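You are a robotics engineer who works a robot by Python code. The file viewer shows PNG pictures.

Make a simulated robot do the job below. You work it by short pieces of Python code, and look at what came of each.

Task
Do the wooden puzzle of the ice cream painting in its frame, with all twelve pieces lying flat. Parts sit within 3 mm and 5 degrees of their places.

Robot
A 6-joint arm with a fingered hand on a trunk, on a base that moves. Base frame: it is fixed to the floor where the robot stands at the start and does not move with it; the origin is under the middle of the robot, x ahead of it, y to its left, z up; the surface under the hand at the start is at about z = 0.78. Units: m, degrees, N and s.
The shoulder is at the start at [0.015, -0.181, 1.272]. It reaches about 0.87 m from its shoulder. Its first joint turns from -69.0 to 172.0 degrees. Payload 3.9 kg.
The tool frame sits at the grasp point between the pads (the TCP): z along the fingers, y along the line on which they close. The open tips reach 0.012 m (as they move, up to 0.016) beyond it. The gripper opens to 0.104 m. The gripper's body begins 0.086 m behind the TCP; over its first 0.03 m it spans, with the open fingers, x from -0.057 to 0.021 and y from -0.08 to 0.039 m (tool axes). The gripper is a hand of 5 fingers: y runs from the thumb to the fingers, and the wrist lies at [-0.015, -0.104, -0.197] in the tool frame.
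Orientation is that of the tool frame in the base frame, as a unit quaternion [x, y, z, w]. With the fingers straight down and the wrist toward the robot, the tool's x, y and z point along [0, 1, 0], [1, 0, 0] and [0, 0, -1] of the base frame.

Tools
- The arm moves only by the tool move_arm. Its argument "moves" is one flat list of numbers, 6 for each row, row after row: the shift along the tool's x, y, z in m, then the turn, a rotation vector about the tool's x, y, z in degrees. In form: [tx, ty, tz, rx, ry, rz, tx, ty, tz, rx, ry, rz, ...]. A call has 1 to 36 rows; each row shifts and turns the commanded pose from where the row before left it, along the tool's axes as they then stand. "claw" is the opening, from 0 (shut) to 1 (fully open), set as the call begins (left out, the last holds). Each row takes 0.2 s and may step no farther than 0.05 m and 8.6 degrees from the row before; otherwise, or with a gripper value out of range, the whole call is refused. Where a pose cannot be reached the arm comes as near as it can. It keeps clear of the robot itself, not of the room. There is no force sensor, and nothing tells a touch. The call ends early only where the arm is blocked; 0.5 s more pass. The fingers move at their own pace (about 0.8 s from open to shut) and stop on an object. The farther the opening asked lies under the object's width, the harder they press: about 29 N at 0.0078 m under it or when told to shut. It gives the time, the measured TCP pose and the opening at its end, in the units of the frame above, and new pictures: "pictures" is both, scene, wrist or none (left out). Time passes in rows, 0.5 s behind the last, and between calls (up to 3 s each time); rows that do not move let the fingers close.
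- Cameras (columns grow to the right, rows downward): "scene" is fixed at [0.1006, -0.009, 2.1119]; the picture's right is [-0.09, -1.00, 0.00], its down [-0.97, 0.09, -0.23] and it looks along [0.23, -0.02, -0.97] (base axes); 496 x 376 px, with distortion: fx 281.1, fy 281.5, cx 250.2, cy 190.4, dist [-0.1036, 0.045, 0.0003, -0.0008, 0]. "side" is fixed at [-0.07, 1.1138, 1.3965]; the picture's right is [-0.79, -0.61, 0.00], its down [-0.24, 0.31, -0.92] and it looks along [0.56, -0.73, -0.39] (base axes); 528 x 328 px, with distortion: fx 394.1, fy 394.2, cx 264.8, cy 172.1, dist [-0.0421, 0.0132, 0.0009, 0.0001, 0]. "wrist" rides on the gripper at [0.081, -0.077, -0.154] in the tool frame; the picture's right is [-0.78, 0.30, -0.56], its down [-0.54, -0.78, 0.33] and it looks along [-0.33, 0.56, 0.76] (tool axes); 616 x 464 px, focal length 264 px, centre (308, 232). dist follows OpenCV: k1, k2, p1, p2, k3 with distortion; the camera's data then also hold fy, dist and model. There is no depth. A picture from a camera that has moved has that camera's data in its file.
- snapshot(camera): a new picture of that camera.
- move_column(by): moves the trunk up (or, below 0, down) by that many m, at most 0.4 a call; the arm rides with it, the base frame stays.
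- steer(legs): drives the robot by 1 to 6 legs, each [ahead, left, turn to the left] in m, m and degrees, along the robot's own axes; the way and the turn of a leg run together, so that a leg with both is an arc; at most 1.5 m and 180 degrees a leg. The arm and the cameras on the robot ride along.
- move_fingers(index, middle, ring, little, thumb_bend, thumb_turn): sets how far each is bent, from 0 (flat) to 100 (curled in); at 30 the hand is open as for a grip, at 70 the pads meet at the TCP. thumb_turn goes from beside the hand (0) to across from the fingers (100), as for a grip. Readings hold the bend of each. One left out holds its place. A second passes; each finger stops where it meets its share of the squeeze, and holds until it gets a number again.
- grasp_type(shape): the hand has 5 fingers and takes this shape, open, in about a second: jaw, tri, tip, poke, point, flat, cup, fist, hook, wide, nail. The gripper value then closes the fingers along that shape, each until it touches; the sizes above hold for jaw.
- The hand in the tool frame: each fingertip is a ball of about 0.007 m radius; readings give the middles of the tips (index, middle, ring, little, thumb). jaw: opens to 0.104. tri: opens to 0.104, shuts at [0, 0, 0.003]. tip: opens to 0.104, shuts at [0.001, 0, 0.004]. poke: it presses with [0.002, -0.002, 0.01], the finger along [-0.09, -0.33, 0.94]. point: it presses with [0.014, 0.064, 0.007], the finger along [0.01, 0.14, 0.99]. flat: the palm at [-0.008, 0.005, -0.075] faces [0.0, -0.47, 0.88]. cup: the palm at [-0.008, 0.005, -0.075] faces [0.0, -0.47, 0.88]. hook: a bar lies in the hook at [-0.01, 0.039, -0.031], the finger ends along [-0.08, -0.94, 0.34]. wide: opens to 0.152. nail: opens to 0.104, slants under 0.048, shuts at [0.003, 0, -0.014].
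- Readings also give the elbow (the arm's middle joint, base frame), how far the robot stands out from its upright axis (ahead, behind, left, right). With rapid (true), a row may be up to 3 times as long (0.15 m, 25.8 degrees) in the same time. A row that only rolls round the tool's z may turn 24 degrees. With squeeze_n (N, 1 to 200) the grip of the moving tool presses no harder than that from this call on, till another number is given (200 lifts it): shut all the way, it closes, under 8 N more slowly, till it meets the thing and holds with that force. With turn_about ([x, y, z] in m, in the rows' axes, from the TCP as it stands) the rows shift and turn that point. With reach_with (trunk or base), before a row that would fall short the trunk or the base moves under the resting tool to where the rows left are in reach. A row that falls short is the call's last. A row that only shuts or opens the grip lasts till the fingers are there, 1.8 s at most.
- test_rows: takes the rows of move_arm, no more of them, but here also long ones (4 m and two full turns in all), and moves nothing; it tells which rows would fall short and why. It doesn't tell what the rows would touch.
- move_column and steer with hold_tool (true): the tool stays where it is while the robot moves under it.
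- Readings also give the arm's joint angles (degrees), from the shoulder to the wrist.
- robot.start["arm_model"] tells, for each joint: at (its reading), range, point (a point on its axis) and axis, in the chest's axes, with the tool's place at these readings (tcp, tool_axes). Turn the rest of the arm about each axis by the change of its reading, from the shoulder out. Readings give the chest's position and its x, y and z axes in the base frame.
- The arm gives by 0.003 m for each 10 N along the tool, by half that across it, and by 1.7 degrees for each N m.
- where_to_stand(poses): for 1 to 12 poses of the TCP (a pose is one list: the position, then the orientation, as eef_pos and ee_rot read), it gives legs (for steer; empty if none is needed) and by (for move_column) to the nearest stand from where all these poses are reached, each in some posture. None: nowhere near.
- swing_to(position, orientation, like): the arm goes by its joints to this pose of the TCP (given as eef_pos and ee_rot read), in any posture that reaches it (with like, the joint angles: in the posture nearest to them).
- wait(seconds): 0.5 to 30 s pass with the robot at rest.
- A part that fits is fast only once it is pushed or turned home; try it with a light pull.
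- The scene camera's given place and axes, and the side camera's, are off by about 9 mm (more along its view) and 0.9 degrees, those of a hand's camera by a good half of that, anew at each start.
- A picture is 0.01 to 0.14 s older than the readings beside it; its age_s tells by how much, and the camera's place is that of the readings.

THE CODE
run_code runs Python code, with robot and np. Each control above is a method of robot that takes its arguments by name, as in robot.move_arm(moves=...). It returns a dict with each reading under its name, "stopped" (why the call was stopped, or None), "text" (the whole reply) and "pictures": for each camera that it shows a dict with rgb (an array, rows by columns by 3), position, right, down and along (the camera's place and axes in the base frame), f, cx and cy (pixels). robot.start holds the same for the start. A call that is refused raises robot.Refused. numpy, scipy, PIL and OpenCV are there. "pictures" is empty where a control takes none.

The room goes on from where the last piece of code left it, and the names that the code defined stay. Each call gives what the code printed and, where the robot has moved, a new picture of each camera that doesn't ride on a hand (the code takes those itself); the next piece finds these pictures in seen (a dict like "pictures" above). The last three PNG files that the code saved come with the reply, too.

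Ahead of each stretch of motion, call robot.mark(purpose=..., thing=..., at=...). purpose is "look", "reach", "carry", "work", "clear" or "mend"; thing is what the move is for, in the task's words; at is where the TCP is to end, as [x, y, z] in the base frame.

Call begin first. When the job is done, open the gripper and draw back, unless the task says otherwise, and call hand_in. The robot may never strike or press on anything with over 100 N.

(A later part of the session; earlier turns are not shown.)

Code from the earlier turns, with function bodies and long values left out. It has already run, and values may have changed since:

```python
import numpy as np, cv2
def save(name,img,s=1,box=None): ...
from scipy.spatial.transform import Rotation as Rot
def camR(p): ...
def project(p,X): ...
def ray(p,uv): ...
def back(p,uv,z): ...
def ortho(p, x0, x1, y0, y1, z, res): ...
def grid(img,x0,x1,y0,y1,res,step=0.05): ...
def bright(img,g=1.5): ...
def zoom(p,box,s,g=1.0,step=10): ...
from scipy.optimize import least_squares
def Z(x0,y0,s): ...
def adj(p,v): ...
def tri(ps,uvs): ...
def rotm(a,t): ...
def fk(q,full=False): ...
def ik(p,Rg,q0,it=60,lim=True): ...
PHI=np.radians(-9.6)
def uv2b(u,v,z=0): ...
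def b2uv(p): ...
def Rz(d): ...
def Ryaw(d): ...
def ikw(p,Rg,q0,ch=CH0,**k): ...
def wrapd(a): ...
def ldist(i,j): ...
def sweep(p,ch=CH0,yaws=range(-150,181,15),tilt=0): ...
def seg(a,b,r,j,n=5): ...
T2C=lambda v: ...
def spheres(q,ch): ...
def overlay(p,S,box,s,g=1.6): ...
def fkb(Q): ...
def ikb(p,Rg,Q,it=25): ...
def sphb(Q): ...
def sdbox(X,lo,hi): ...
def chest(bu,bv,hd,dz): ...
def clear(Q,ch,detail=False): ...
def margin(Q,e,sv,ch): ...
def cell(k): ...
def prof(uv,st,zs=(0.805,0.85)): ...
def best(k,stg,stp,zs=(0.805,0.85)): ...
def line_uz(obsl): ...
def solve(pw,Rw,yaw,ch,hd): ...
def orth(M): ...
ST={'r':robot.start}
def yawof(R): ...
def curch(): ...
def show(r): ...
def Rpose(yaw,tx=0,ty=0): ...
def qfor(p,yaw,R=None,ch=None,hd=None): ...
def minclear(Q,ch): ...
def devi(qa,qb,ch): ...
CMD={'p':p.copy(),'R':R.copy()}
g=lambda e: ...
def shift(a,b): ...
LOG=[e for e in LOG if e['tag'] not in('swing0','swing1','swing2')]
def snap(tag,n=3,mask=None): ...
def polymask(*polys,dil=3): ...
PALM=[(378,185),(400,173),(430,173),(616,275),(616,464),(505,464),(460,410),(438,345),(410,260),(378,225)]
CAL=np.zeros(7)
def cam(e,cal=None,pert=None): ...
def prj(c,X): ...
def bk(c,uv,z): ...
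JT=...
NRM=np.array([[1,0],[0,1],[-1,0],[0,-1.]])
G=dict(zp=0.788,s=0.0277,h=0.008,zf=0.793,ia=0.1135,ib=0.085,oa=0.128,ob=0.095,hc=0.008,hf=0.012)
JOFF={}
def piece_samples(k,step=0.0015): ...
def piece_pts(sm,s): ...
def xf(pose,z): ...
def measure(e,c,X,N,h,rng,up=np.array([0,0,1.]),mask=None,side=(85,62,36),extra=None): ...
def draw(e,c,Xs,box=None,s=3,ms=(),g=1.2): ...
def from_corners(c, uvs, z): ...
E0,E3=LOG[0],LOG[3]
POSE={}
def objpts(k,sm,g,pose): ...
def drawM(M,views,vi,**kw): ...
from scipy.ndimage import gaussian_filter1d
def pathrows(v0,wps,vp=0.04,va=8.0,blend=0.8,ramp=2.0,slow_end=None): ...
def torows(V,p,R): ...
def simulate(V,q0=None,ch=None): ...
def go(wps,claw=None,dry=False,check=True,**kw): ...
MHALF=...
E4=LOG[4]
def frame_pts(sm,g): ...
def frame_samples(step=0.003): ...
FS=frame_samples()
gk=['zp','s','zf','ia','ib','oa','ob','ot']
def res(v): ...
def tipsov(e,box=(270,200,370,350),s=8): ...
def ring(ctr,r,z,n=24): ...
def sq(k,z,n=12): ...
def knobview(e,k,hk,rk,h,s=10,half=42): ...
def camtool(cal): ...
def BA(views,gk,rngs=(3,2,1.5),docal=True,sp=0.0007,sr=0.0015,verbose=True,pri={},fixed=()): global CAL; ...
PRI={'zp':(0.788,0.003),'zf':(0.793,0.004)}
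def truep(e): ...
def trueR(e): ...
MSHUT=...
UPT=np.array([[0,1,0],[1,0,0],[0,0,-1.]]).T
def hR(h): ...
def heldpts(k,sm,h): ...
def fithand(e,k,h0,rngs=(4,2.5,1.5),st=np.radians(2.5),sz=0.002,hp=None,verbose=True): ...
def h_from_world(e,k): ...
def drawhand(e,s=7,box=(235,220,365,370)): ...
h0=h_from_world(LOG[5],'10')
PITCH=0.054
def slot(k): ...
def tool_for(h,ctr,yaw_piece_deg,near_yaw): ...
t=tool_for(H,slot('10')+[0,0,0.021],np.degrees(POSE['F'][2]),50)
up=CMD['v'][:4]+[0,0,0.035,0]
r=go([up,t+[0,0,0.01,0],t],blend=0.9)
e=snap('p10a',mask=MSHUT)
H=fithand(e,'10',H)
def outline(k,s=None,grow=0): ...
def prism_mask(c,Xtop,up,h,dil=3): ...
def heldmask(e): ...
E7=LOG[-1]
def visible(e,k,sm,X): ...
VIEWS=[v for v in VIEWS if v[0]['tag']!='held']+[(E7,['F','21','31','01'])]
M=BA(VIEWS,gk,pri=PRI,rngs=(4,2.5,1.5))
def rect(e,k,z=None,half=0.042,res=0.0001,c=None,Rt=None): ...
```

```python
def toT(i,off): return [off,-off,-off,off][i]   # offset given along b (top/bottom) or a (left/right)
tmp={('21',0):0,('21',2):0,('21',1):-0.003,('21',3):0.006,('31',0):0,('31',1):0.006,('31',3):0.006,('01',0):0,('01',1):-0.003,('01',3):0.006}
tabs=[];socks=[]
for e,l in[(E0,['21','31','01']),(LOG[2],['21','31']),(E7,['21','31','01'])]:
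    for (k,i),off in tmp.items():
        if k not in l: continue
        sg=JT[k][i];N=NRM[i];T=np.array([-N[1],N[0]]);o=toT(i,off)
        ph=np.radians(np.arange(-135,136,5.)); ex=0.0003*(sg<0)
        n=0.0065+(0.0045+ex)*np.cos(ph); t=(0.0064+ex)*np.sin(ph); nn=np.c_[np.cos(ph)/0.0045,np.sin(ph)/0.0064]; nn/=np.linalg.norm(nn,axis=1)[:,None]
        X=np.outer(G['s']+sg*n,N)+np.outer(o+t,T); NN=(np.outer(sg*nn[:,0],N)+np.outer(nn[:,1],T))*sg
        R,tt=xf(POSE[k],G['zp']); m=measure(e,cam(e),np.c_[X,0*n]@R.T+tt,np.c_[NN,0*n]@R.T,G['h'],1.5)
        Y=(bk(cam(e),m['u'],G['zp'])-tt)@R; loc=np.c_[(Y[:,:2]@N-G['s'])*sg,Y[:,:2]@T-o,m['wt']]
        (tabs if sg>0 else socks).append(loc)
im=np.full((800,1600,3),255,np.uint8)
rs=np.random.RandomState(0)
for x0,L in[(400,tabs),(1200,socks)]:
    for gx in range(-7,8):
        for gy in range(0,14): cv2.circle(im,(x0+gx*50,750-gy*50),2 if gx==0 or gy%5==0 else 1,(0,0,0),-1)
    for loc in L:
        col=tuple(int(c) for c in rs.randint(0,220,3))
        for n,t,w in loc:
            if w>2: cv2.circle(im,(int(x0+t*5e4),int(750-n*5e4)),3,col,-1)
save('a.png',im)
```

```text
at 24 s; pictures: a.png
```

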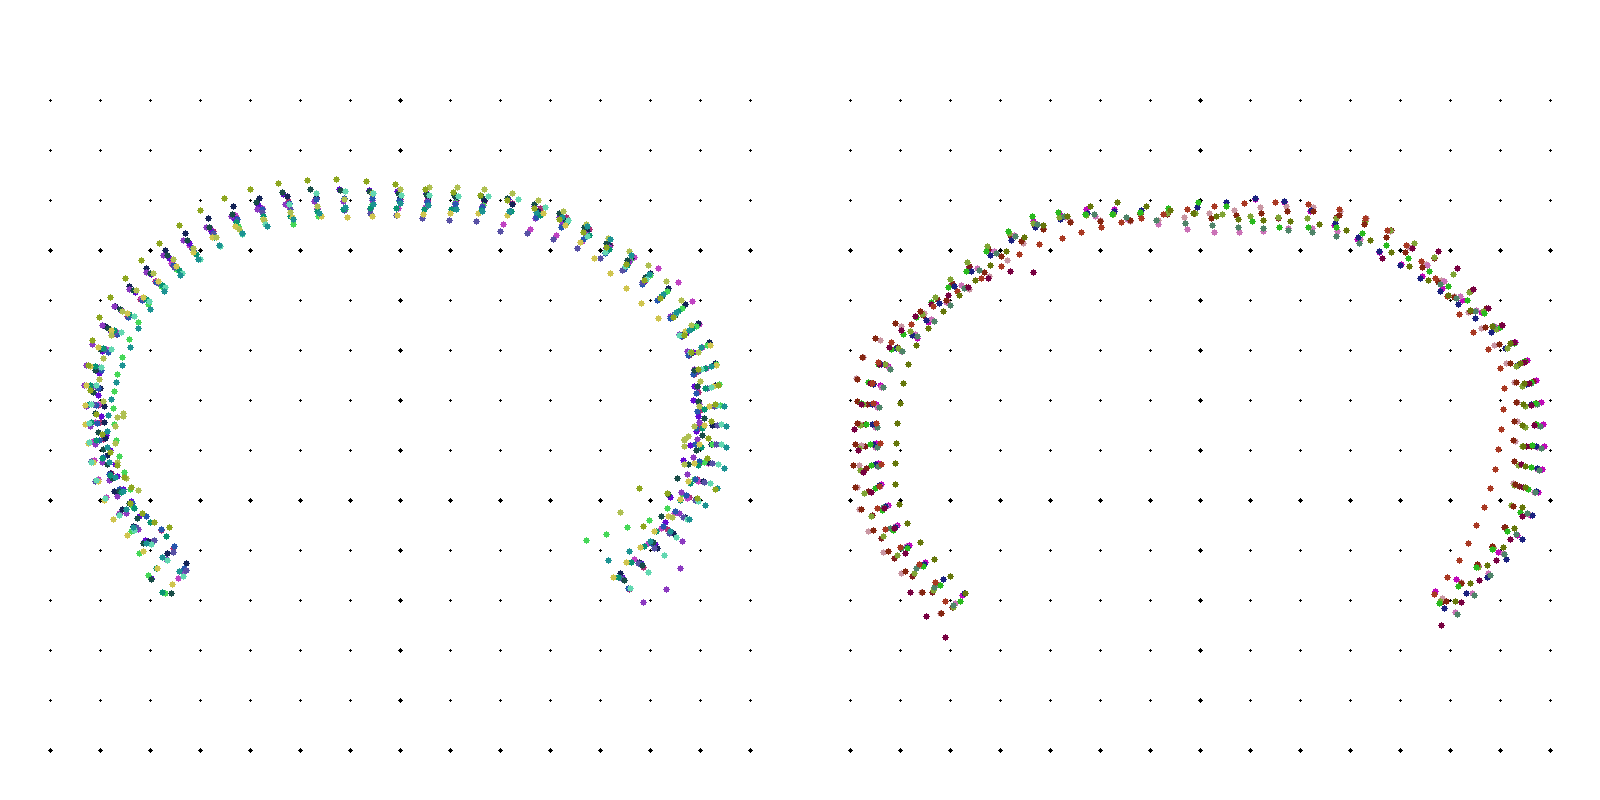

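```python
def meanshape(L):
    A_=np.vstack(L);A_=A_[A_[:,2]>2]; ph=np.abs(np.arctan2(A_[:,1]/0.0064,(A_[:,0]-0.0065)/0.0045)); r=np.hypot(A_[:,1]/0.0064,(A_[:,0]-0.0065)/0.0045)
    g=np.radians(np.arange(0,131,5.)); rm=np.array([np.median(r[np.abs(ph-x)<0.13]) for x in g])
    g=np.r_[-g[:0:-1],g]; rm=gaussian_filter1d(np.r_[rm[:0:-1],rm],1,mode='nearest')
    n=0.0065+0.0045*rm*np.cos(g); t=0.0064*rm*np.sin(g); nn=np.c_[np.gradient(t),-np.gradient(n)]; nn/=np.linalg.norm(nn,axis=1)[:,None]
    return np.c_[n,t,nn]
SHAPE={1:meanshape(tabs),-1:meanshape(socks)}
JO={}   # joint -> offset along a (vertical seams) or b (horizontal seams)
def jid(k,i):
    r,c=int(k[0]),int(k[1]); return [('H',r-1,c),('V',r,c-1),('H',r,c),('V',r,c)][i]
def joff(k,i): return toT(i,JO[jid(k,i)]) if jid(k,i) in JO else None
def jsamples(k,i,o,every=3):
    sg=JT[k][i]; S_=SHAPE[sg][2::every]; return np.c_[np.full(len(S_),i),o+S_[:,1],sg*S_[:,0],S_[:,2],sg*S_[:,3]]
def piece_samples(k,step=0.0015,joints=True):
    out=[]
    for i in range(4):
        o=joff(k,i) if JT[k][i] else None
        for t in np.arange(-0.0247,0.0248,step):
            if JT[k][i] and (abs(t)<0.0135 if o is None else abs(t-o)<(0.0085 if JT[k][i]>0 else 0.0065)): continue
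            out.append((i,t,0,1,0))
        if o is not None and joints: out+=list(jsamples(k,i,o,3 if step>0.0012 else 2))
    return np.array(out)
def piece_pts(sm,s):
    N=NRM[sm[:,0].astype(int)]; T=np.c_[-N[:,1],N[:,0]]; z=np.zeros(len(sm))
    if sm.shape[1]==2: return np.c_[N*s+T*sm[:,1:2],z],np.c_[N,z]
    return np.c_[N*(s+sm[:,2:3])+T*sm[:,1:2],z],np.c_[N*sm[:,3:4]+T*sm[:,4:5],z]
def outline(k,s=None):
    s=G['s'] if s is None else s; pts=[]
    for i in range(4):
        N=NRM[i];T=np.array([-N[1],N[0]]); pts.append(N*s-T*s); sg=JT[k][i]
        if sg:
            o=joff(k,i)
            if o is None:
                if sg>0: pts+=[N*s-T*0.012,N*(s+0.011)-T*0.012,N*(s+0.011)+T*0.012,N*s+T*0.012]
                continue
            w=0.0033 if sg>0 else 0.004; S_=SHAPE[sg][::4]
            pts+=[N*s+T*(o-w),N*(s+sg*0.0018)+T*(o-w)]+[N*(s+sg*n)+T*(o+t) for n,t in S_[:,:2]]+[N*(s+sg*0.0018)+T*(o+w),N*s+T*(o+w)]
    return np.c_[np.array(pts),np.zeros(len(pts))]
def knobfree(c,X,ctr,up=np.array([0,0,1.])):
    a=prj(c,ctr);b=prj(c,ctr+up*0.015);u=prj(c,X); s=np.clip((u-a)@(b-a)/((b-a)@(b-a)+1e-9),0,1)
    r=0.006/((ctr-c[0])@c[1])[2]*c[2]*1.15+2.5; return np.linalg.norm(u-a-s[:,None]*(b-a),axis=1)>r
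def visible(e,k,sm,X):
    if k=='F': return ~((sm[:,0]==2)&(sm[:,2]==0)) if e['tag'] in('start','held','tri') else None
    return knobfree(cam(e),X,np.r_[POSE[k][:2],G['zp']])
def find_joint(k,i,es,key=None):
    key=key or k; R,t=xf(POSE[key],G['zp']); sc=[]
    def ev(o,rng):
        sm=jsamples(k,i,o,2); X,N=piece_pts(sm,G['s']); X=X@R.T+t;N=N@R.T; D_=[];W_=[];J_=[]
        for e in es:
            c=cam(e); m=measure(e,c,X,N,G['h'],rng,extra=knobfree(c,X,t)); T=R@np.r_[-NRM[i][1],NRM[i][0],0]; Xo=X[m['ok']]
            D_+=list(((m['u']-prj(c,Xo))*m['n']).sum(1));W_+=list(m['wt']);J_+=list(((prj(c,Xo+T*1e-3)-prj(c,Xo))*m['n']).sum(1)*1e3)
        return np.array(D_),np.array(W_),np.array(J_)
    os_=np.arange(-0.009,0.0091,0.001)
    for o in os_: d,w,j=ev(o,1.5); sc.append((w*np.exp(-d*d/0.5)).sum())
    o=os_[np.argmax(sc)]
    for it in range(2):
        d,w,j=ev(o,1.5)
        if len(d)<3: return None,0
        w2=w*w/(1+(d*w*0.6)**2); o+=(w2*j*d).sum()/((w2*j*j).sum()+1e-9)
    return toT(i,o),len(d)
for k,es in[('21',[E0,LOG[2],E7]),('31',[E0,LOG[2],E7]),('01',[E0,LOG[2],E7]),('10',[E3,E4]),('30',[E3,E4]),('32',[E0,LOG[2]])]:
    print(k,[(jid(k,i),)+tuple(np.round(np.array(find_joint(k,i,es))*[1e3,1],2).tolist()) for i in range(4) if JT[k][i]])
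```

```text
21 [(('H', 1, 1), 0.06, 78.0), (('V', 2, 0), -3.02, 78.0), (('H', 2, 1), 0.02, 64.0), (('V', 2, 1), 5.97, 78.0)]
31 [(('H', 2, 1), -0.02, 78.0), (('V', 3, 0), 6.16, 78.0), (('V', 3, 1), 6.14, 78.0)]
01 [(('H', -1, 1), 0.13, 78.0), (('V', 0, 0), -3.24, 78.0), (('H', 0, 1), -0.19, 53.0), (('V', 0, 1), 5.89, 78.0)]
10 [(('H', 0, 0), -3.04, 43.0), (('H', 1, 0), 0.15, 51.0), (('V', 1, 0), -0.06, 44.0)]
30 [(('H', 2, 0), 5.78, 33.0), (('V', 3, 0), 6.08, 52.0)]
32 [(('H', 2, 2), 5.9, 51.0), (('V', 3, 1), 5.49, 52.0)]
at 24 s; pictures: none, as the robot has not moved
```

```python
JO.update({('H',1,1):0,('V',2,0):-0.003,('H',2,1):0,('V',2,1):0.006,('V',3,0):0.006,('V',3,1):0.006,('H',-1,1):0,('V',0,0):-0.003,('H',0,1):0,('V',0,1):0.006,('H',0,0):-0.003,('H',1,0):0,('V',1,0):0,('H',2,0):0.006,('H',2,2):0.006})
G['h']=0.008;G['hc']=0.005;G['hf']=0.011
M=BA(VIEWS,gk,pri=PRI,rngs=(2,1.5))
h0=h_from_world(LOG[5],'10'); print('truth',h0[:3]*1e3,np.degrees(h0[3]))
for e in LOG[5:8]: H=fithand(e,'10',e.get('h',h0),rngs=(2.5,1.5,1.5),hp=h0,st=np.radians(4),sz=0.003)
save('b.png',np.hstack([drawhand(e,5) for e in LOG[5:8]]))
```

```text
cal [-3.18  7.64 11.25] [-0.655 -0.17   0.053] 0.001 +- [0.43 0.54 0.87]
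{'zp': '789.04+-0.91', 's': '26.64+-0.04', 'zf': '792.18+-0.91', 'ia': '107.91+-0.18', 'ib': '81.15+-0.14', 'oa': '127.42+-0.19', 'ob': '94.71+-0.16', 'ot': '127.84+-0.23'}
start [0.19 0.31 0.11] [0.009 0.009 0.043] true-cmd 
tri [-0.19  0.09 -0.23] [-0.057  0.055  0.004] true-cmd 
swing [ 0.67  0.11 -0.48] [ 0.054 -0.072 -0.075] true-cmd 
h10 [-0.24 -0.4   0.35] [-0.033  0.04   0.043] true-cmd [ 1.04  0.9  -0.59]
g10 [-0.47  0.35 -0.15] [ 0.003  0.    -0.004] true-cmd [ 1.59  0.77 -0.91]
p10a [ 0.06 -0.47  0.36] [ 0.041 -0.031  0.009] true-cmd [ 1.18  2.03 -0.16]
[('swing', '30', 134, 0.11), ('swing', '10', 138, 0.1), ('swing', 'F', 154, 0.05), ('h10', '30', 47, 0.11), ('h10', '10', 126, 0.06), ('g10', '10', 73, 0.15), ('p10a', 'F', 142, 0.06), ('p10a', '21', 150, 0.15), ('p10a', '31', 139, 0.18), ('p10a', '01', 148, 0.17)]
{'01': ([0.4701, -0.1966], 166.6), '10': ([0.317, -0.545], -168.65), '21': ([0.3635, -0.1771], -91.9), '30': ([0.504, -0.6062], -127.54), '31': ([0.3697, -0.0984], 64.88), '32': ([0.703, -0.1977], -164.93), 'F': ([0.4238, -0.3569], -9.2)}
truth [-0.38320773  1.22256832 13.27669775] -58.79490851542293
inhand [-0.41  1.25 13.37] [-58.61   0.48  -0.  ] +- [0.14 0.17 0.32] [0.16 0.26 0.42] n [38 25 62  4] med 0.14
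inhand [ 0.43 -0.51 12.73] [-60.54   0.81   1.67] +- [0.11 0.1  0.18] [0.15 0.28 0.41] n [ 0 27 62 42] med 0.13
inhand [ 0.14 -0.64 12.92] [-60.27   1.07   2.24] +- [0.11 0.09 0.16] [0.14 0.32 0.4 ] n [ 0 27 63 43] med 0.08
at 24 s; pictures: b.png
```

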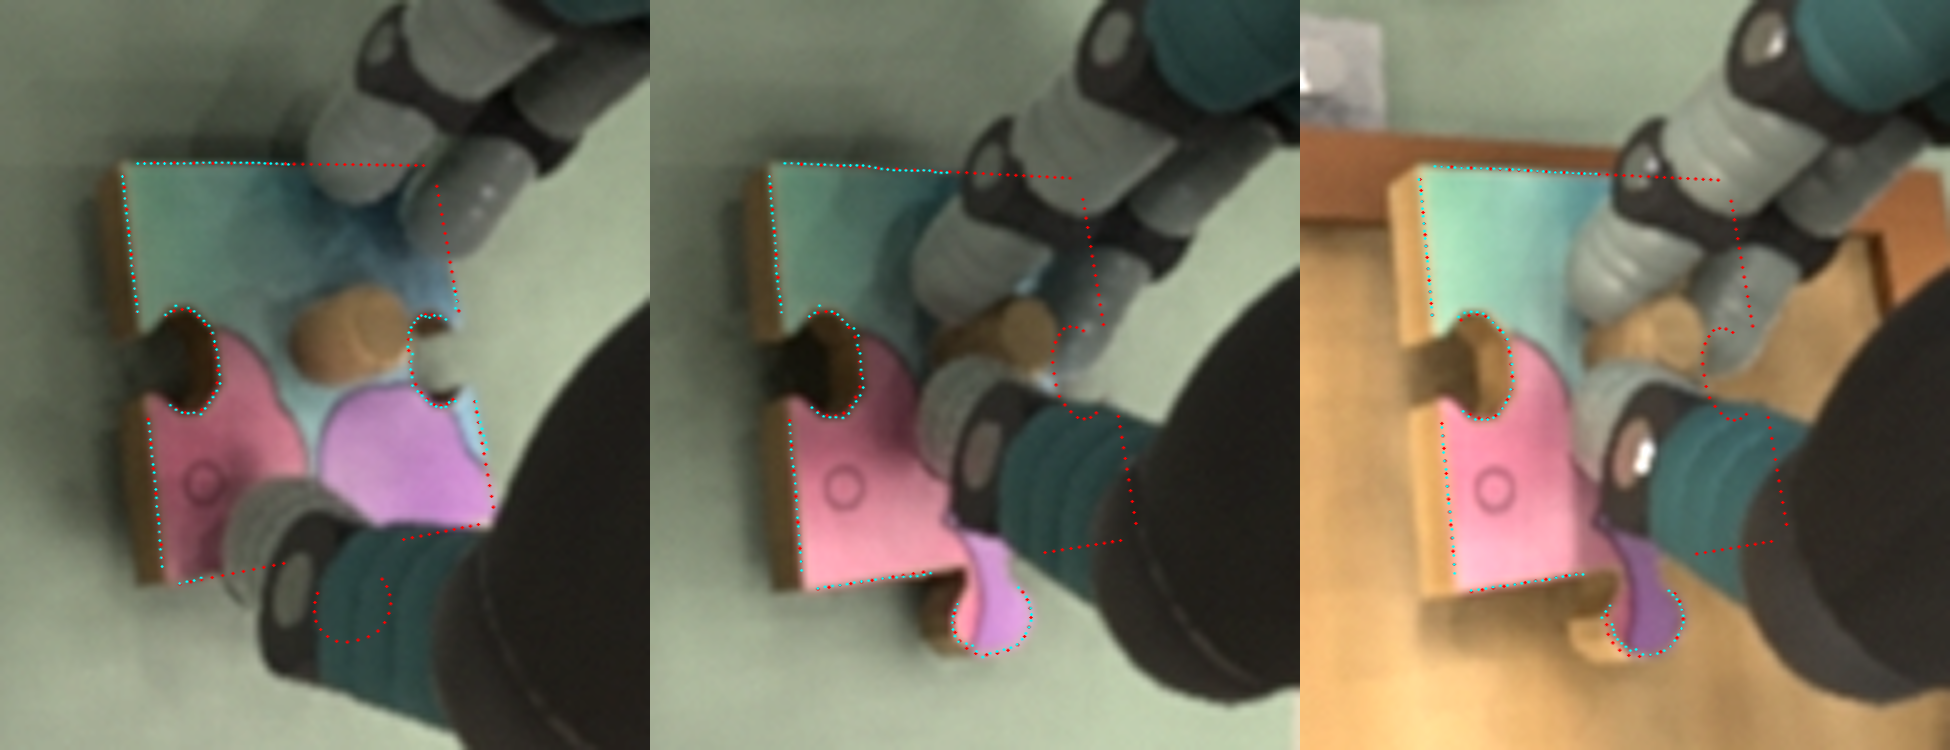

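```python
from scipy.optimize import fsolve
def locate(e,objs=('F',),rngs=(3,2,1.5),sp=0.0008,sr=0.0015,verbose=True):
    for rng in rngs:
        M=[]
        for k in objs:
            sm=FS if k=='F' else piece_samples(k[:2]); X,N,h=objpts(k,sm,G,POSE[k])
            m=measure(e,cam(e),X,N,h,rng,mask=e.get('maskF'),side=(70,42,20) if k=='F' else (85,62,36),extra=visible(e,k,sm,X))
            if m['ok'].sum(): M.append((X[m['ok']],m))
        X=np.vstack([a for a,m in M]);U=np.vstack([m['u'] for a,m in M]);N=np.vstack([m['n'] for a,m in M]);W=np.concatenate([m['wt'] for a,m in M])
        def rr(v):
            x=((prj(cam(e,pert=v),X)-U)*N).sum(1)*W*0.6; return np.r_[np.sign(x)*np.sqrt(np.log1p(x*x)),v/np.array([sp]*3+[sr]*3)]
        sol=least_squares(rr,e['pert'],x_scale=1e-3); e['pert']=sol.x
    sd=np.sqrt(np.diag(np.linalg.pinv(sol.jac.T@sol.jac))); d=((prj(cam(e),X)-U)*N).sum(1); e['fm']=(X,dict(u=U))
    if verbose: print('locate n',len(d),'med %.2f'%np.median(np.abs(d)),'pert',(sol.x[:3]*1e3).round(2),np.degrees(sol.x[3:]).round(2),'+-',(sd[:3]*1e3).round(2),'true-cmd',((truep(e)-e['cmd']['p'])*1e3).round(2))
ZFLOOR=lambda:G['zf']-G['hc']
def heldworld(e):
    R=trueR(e); return truep(e)+R@e['h'][:3],R@hR(e['h'])
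def report(e):
    p,R=heldworld(e); Rf=Rz(np.degrees(POSE['F'][2])); d=Rf.T@(p-slot(e['hk'])); Rr=Rf.T@R
    print('piece vs slot: a %.2f b %.2f mm, bottom over floor %.2f mm, yaw %.2f, tilt(a,b)'%(d[0]*1e3,d[1]*1e3,(p[2]-G['h']-ZFLOOR())*1e3,np.degrees(np.arctan2(Rr[1,0],Rr[0,0]))),np.degrees(Rr[:2,2]).round(2))
    return d
def Rtov(R,yaw0):
    def f(x): return Rot.from_matrix(Rpose(*x).T@R).as_rotvec()
    return fsolve(f,[yaw0+wrapd(yawof(R)-yaw0),0,0])
def aim(e,over,ab=(0,0),dyaw=0,level=1.0):
    # commanded pose that puts the held piece at its slot (+ab), its bottom 'over' above the floor
    Rf=Rz(np.degrees(POSE['F'][2])); pd=slot(e['hk'])+Rf@np.r_[ab,0]; pd[2]=ZFLOOR()+G['h']+over
    p,R=heldworld(e); w=Rot.from_matrix(Rf@Rz(dyaw)@R.T).as_rotvec(); w[:2]*=level
    dR=Rot.from_rotvec(w).as_matrix(); Rd=dR@trueR(e); ptool=pd-Rd@e['h'][:3]
    return np.r_[e['cmd']['p']+ptool-truep(e),Rtov(dR@e['cmd']['R'],e['cmd']['v'][3])]
def look_held(tag,k,h,objs=('F',),pic=True,hp=None):
    e=snap(tag,mask=MSHUT); h=fithand(e,k,h,rngs=(3,2,1.5),st=np.radians(2),sz=0.001,hp=hp); e['maskF']=e['mask']|heldmask(e)
    locate(e,objs); report(e)
    if pic:
        save('b.png',np.hstack([drawhand(e,6,(225,215,375,375)),zoom(e['im'].clip(0,255).astype(np.uint8),(225,215,375,375),6,1.3,1000)]))
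        save('c.png',draw(e,cam(e),[e['fm'][0]],(0,0,616,464),2,[e['fm'][1]]))
    return e
report(E7)
v=aim(E7,0.0075,(0,-0.0002)); print(v)
r=go([v],vp=0.008)
e=look_held('p10b','10',E7['h'],('F','21','31','01'))
```

```text
piece vs slot: a 2.13 b 2.50 mm, bottom over floor 18.97 mm, yaw 0.78, tilt(a,b) [1.76 1.25]
[ 0.4579206  -0.30996912  0.8157779  51.08155064 -1.94319228 -0.94141802]
rows 4 ikerr 0.0000 jm 41.6 {} qend [ 12.  37.   0.  73.  72. -70. -68.] maxdq 1.0
t 25.3 stop None p [0.4575, -0.3104, 0.8168] uv [ 0.5029 -0.2298  0.8168] yaw 51.2 z [ 0.036  0.019 -0.999] w 0.0046 q [11.9, 37.4, 0.0, 74.0, 71.6, -70.6, -67.8] trunk [-0.433, 0.024] base [0.0189, 0.1019, 0.2]
  meas-cmd mm [-0.4 -0.4  1. ] deg [ 0.16 -0.13  0.13]
inhand [ 0.27 -0.74 12.66] [-60.26   0.76   2.24] +- [0.11 0.09 0.16] [0.15 0.34 0.39] n [ 0 27 63 40] med 0.09
locate n 538 med 0.13 pert [-0.12  1.82  0.12] [ 0.05 -0.   -0.01] +- [0.04 0.03 0.04] true-cmd [-0.31  0.7   0.17]
piece vs slot: a -1.47 b -1.78 mm, bottom over floor 8.08 mm, yaw 0.28, tilt(a,b) [-0.11  0.14]
at 25 s; pictures: scene, side, b.png, c.png
```

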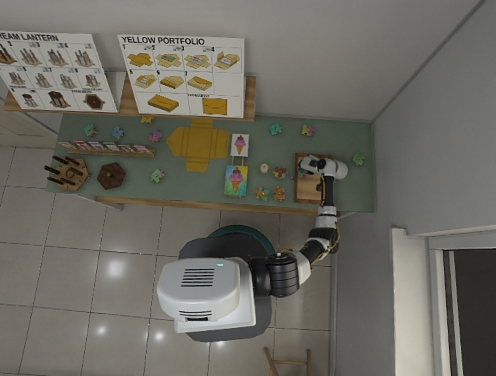

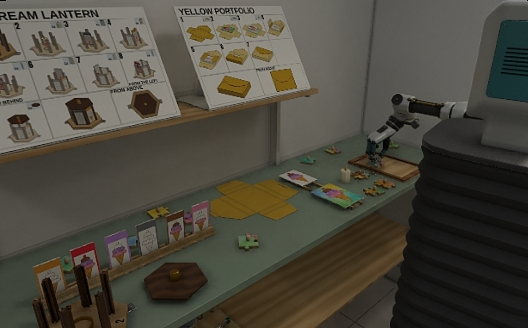

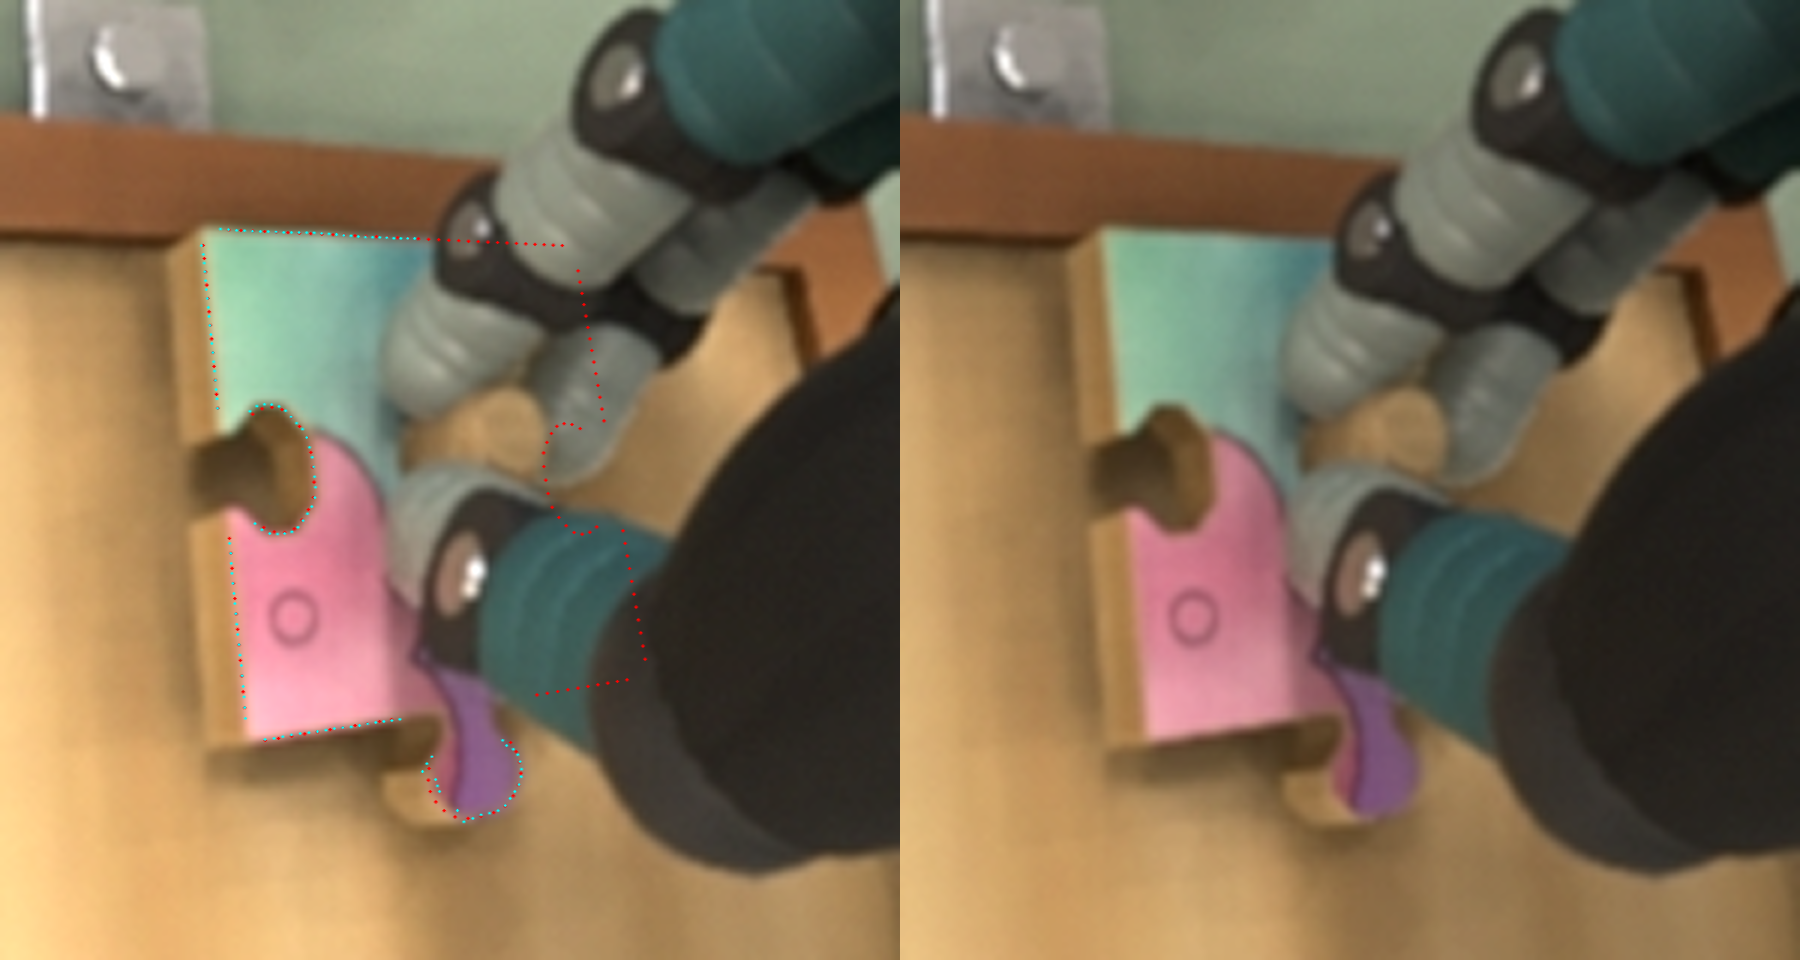

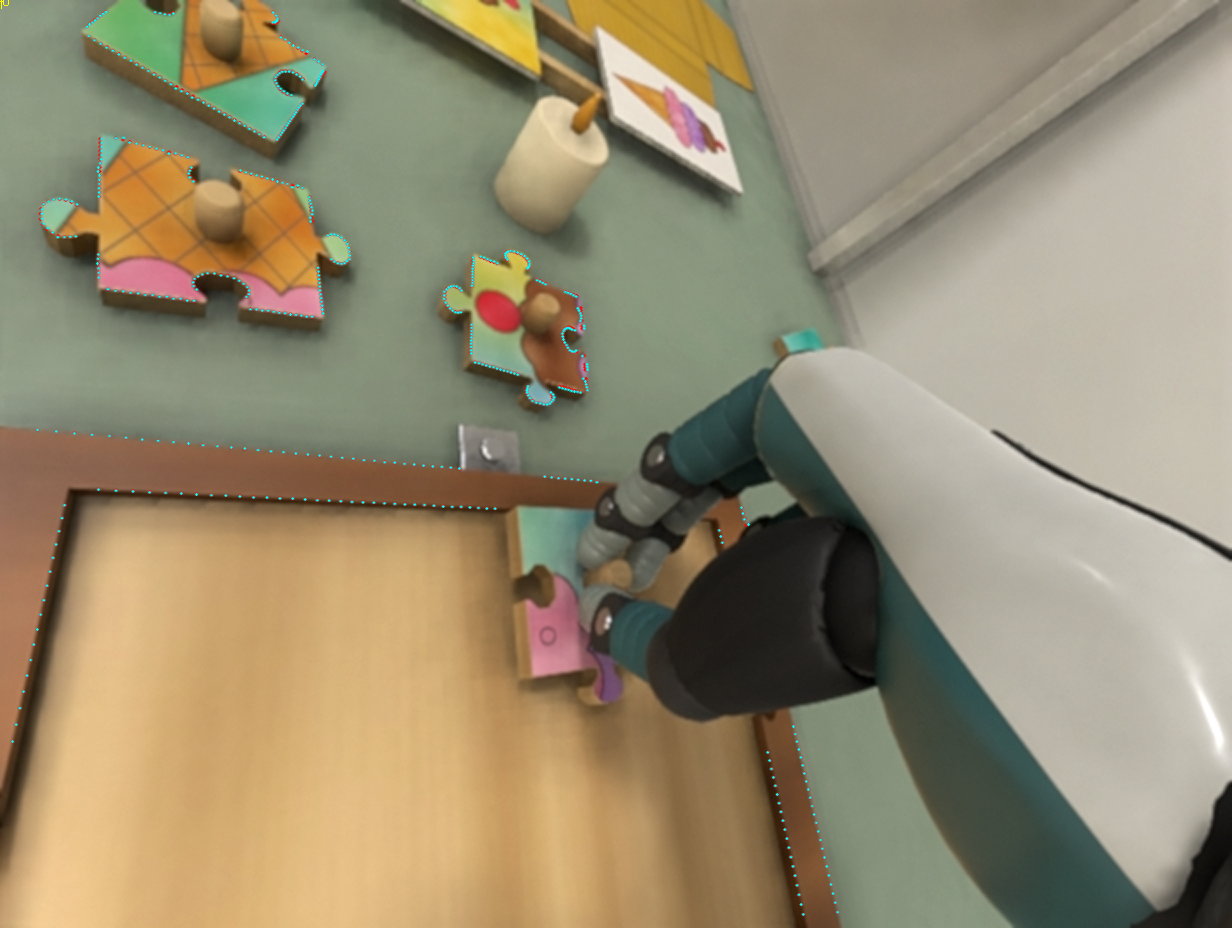

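```python
e2=look_held('p10c','10',e['h'],('F','21','31','01'),pic=False)
print(e['p'],e2['p'],e['pic']['age_s'],e2['pic']['age_s'])
r=show(robot.wait(seconds=1.0))
e3=look_held('p10d','10',e['h'],('F','21','31','01'),pic=False)
print(e3['p'],CMD['p'])
```

```text
inhand [ 0.26 -0.74 12.66] [-60.26   0.74   2.22] +- [0.11 0.09 0.16] [0.14 0.33 0.38] n [ 0 27 63 41] med 0.08
locate n 538 med 0.13 pert [-0.12  1.82  0.12] [ 0.05 -0.   -0.01] +- [0.04 0.03 0.04] true-cmd [-0.32  0.7   0.17]
piece vs slot: a -1.46 b -1.79 mm, bottom over floor 8.09 mm, yaw 0.29, tilt(a,b) [-0.14  0.14]
[ 0.45772675 -0.31108478  0.81583071] [ 0.45772675 -0.31108478  0.81583071] 0.019 0.019
t 26.3 stop None p [0.4579, -0.3101, 0.8171] uv [ 0.5032 -0.2294  0.8171] yaw 51.2 z [ 0.036  0.019 -0.999] w 0.0046 q [11.9, 37.4, 0.0, 74.1, 71.6, -70.6, -67.8] trunk [-0.433, 0.024] base [0.0189, 0.1019, 0.2]
inhand [ 0.27 -0.74 12.68] [-60.23   0.83   2.21] +- [0.11 0.09 0.16] [0.14 0.32 0.38] n [ 0 27 63 39] med 0.1
locate n 533 med 0.13 pert [-0.1   1.89  0.16] [ 0.05  0.02 -0.01] +- [0.04 0.03 0.04] true-cmd [0.11 0.99 0.49]
piece vs slot: a -1.10 b -1.44 mm, bottom over floor 8.39 mm, yaw 0.33, tilt(a,b) [-0.08  0.07]
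[ 0.45812816 -0.31086948  0.81611111] [ 0.4579206  -0.30996912  0.8157779 ]
at 26 s; pictures: scene, side
```

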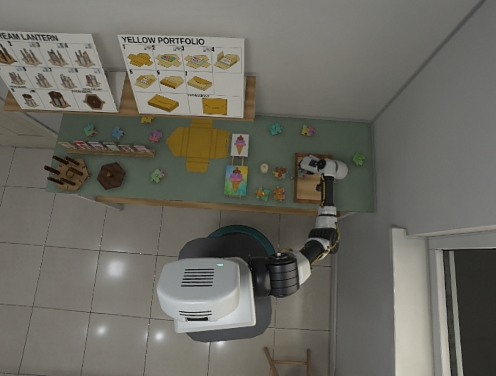

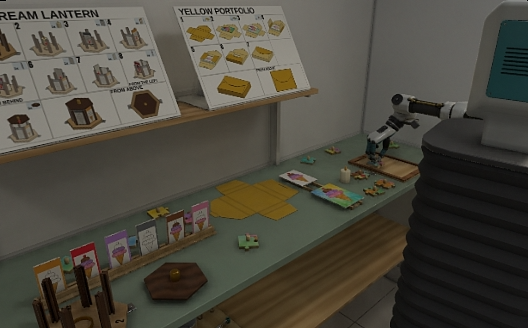

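```python
for i in range(2):
    r=show(robot.wait(seconds=1.0))
    e3=look_held('p10e%d'%i,'10',e['h'],('F','21','31','01'),pic=False)
```

```text
t 27.3 stop None p [0.4579, -0.3101, 0.8171] uv [ 0.5032 -0.2294  0.8171] yaw 51.2 z [ 0.036  0.019 -0.999] w 0.0046 q [11.9, 37.4, 0.0, 74.1, 71.6, -70.6, -67.8] trunk [-0.433, 0.024] base [0.0189, 0.1019, 0.2]
inhand [ 0.27 -0.75 12.65] [-60.27   0.79   2.25] +- [0.11 0.09 0.16] [0.14 0.32 0.39] n [ 0 27 63 38] med 0.1
locate n 532 med 0.13 pert [-0.13  1.81  0.11] [ 0.05  0.01 -0.01] +- [0.04 0.03 0.04] true-cmd [0.07 1.03 0.44]
piece vs slot: a -1.14 b -1.40 mm, bottom over floor 8.36 mm, yaw 0.28, tilt(a,b) [-0.1   0.13]
t 28.3 stop None p [0.4579, -0.3101, 0.8171] uv [ 0.5032 -0.2294  0.8171] yaw 51.2 z [ 0.036  0.019 -0.999] w 0.0046 q [11.9, 37.4, 0.0, 74.1, 71.6, -70.6, -67.8] trunk [-0.433, 0.024] base [0.0189, 0.1019, 0.2]
inhand [ 0.27 -0.75 12.65] [-60.25   0.79   2.23] +- [0.11 0.09 0.16] [0.14 0.32 0.39] n [ 0 27 63 39] med 0.1
locate n 533 med 0.14 pert [-0.12  1.86  0.15] [ 0.05  0.02 -0.01] +- [0.04 0.03 0.04] true-cmd [0.08 0.96 0.48]
piece vs slot: a -1.12 b -1.47 mm, bottom over floor 8.40 mm, yaw 0.30, tilt(a,b) [-0.1   0.12]
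at 28 s; pictures: scene, side
```

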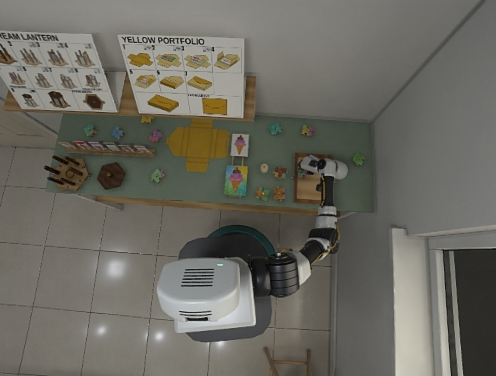

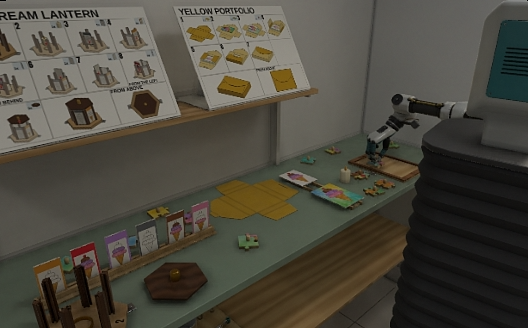

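```python
def depth(e,k,h0,sel):
    sm=FS if k=='F' else piece_samples(k,joints=False); X,N,_=objpts(k,sm,G,POSE[k]); c=cam(e); out=[]
    for i in range(4):
        s=(sm[:,0]==i)&sel(sm); Xi=X[s];Ni=N[s]
        if ((c[0]-Xi.mean(0))@Ni[0])<0.06: continue
        m=measure(e,c,Xi-[0,0,h0],Ni,0,1.8,mask=e.get('maskF'))
        if m['ok'].sum()<8: continue
        Xo=Xi[m['ok']]; j=((prj(c,Xo-[0,0,h0+1e-3])-prj(c,Xo-[0,0,h0]))*m['n']).sum(1); d=((m['u']-prj(c,Xo-[0,0,h0]))*m['n']).sum(1)
        out.append((i,round(float(h0*1e3+np.median(d/j)),2),round(float(np.median(j)*h0*1e3),1),int(m['ok'].sum())))
    return out
for e_ in(E3,E7,e3): print(e_['tag'],'cavity',depth(e_,'F',0.005,lambda sm:sm[:,2]==0))
for e_,k in((E7,'21'),(E7,'31'),(E7,'01'),(e3,'21'),(e3,'31'),(E3,'30'),(E4,'10'),(LOG[5],'10')): print(e_['tag'],k,depth(e_,k,0.008,lambda sm:sm[:,0]>=0))
save('a.png',zoom(e3['im'].astype(np.uint8),(0,235,120,345),8,1.4))
```

```text
swing cavity [(0, 5.5, 4.0, 8)]
p10a cavity [(0, 5.56, 4.3, 21)]
p10e1 cavity [(0, 5.54, 4.7, 22)]
p10a 21 [(0, 9.31, 6.4, 25)]
p10a 31 [(2, 8.69, 7.7, 33)]
p10a 01 [(1, 8.77, 4.8, 21)]
p10e1 21 [(0, 9.16, 7.4, 25)]
p10e1 31 [(2, 8.74, 8.6, 33)]
swing 30 [(3, 9.32, 4.6, 21)]
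h10 10 [(2, 10.15, 3.8, 12)]
g10 10 [(2, 8.81, 5.4, 12)]
at 28 s; pictures: a.png
```

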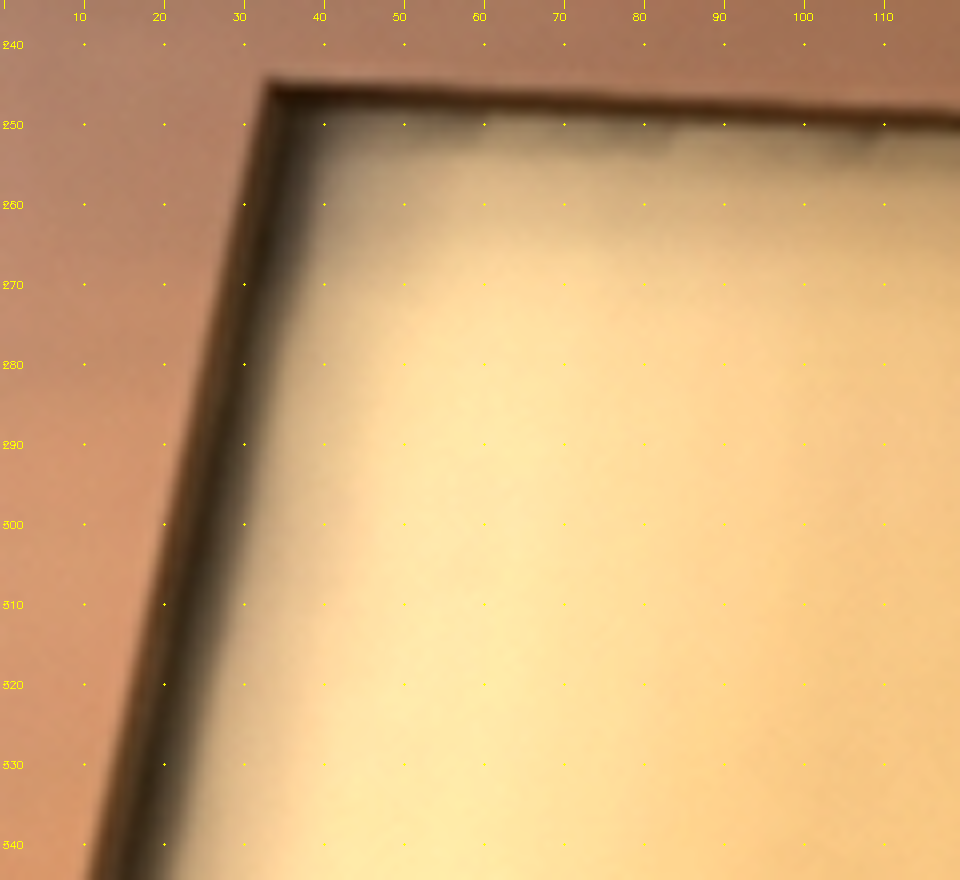

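```python
def go(wps,claw=None,dry=False,check=True,settle=0,quiet=False,**kw):
    mk={k:kw.pop(k) for k in('squeeze_n',) if k in kw}
    V=pathrows(CMD['v'],wps,**kw)
    if settle: V=np.vstack([V]+[V[-1:]]*settle)
    rows=torows(V,CMD['p'],CMD['R'])
    if check:
        Q,er,jm,cl=simulate(V)
        if not quiet or dry: print('rows',len(V),'ikerr %.4f jm %.1f'%(er,jm),cl,'qend',Q[-1].round(0),'maxdq',np.abs(np.diff(Q,axis=0)).max().round(0))
        if dry:
            print(robot.test_rows(moves=rows[:36].ravel().tolist())['text'][:400]); return V
        assert er<2e-3 and jm>0.5
    for i in range(0,len(rows),36):
        a=dict(moves=rows[i:i+36].ravel().round(7).tolist(),**mk)
        if claw is not None and i==0: a['claw']=claw
        r=robot.move_arm(**a)
        if r['stopped']: break
    CMD.update(p=V[-1,:3].copy(),R=Rpose(*V[-1,3:]),v=V[-1].copy()); ST['r']=r
    dp=(np.array(r['eef_pos'])-CMD['p'])*1e3
    if not quiet or r['stopped'] or np.abs(dp).max()>3: show(r); print('  meas-cmd mm',dp.round(1),'deg',np.degrees((Rot.from_quat(r['ee_rot'])*Rot.from_matrix(CMD['R']).inv()).as_rotvec()).round(2))
    assert not r['stopped']
    return r
r=go([aim(e3,0.0068,(0,-0.0003)),aim(e3,0.0003,(0,-0.00015))],vp=0.002,blend=0.4,ramp=1,settle=4)
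e=look_held('p10f','10',e3['h'],('F','21','31','01'))
```

```text
rows 10 ikerr 0.0000 jm 44.5 {} qend [ 13.  36.   0.  71.  71. -70. -69.] maxdq 0.0
t 30.4 stop None p [0.4598, -0.3081, 0.8086] uv [ 0.5047 -0.2271  0.8086] yaw 50.9 z [ 0.036  0.019 -0.999] w 0.0046 q [12.7, 36.3, 0.0, 72.1, 70.8, -70.0, -68.7] trunk [-0.433, 0.024] base [0.0189, 0.1019, 0.2]
  meas-cmd mm [0.5 0.8 0.9] deg [ 0.03 -0.21  0.06]
inhand [ 0.43 -0.81 12.64] [-60.52   1.1    2.43] +- [0.11 0.09 0.17] [0.15 0.32 0.39] n [ 0 27 63 40] med 0.12
locate n 501 med 0.14 pert [ 0.63  0.46 -0.74] [-0.02  0.03 -0.01] +- [0.04 0.03 0.04] true-cmd [ 0.69  1.35 -0.24]
piece vs slot: a 0.40 b 0.34 mm, bottom over floor -0.41 mm, yaw -0.49, tilt(a,b) [0.22 0.07]
at 30 s; pictures: scene, side, b.png, c.png
```

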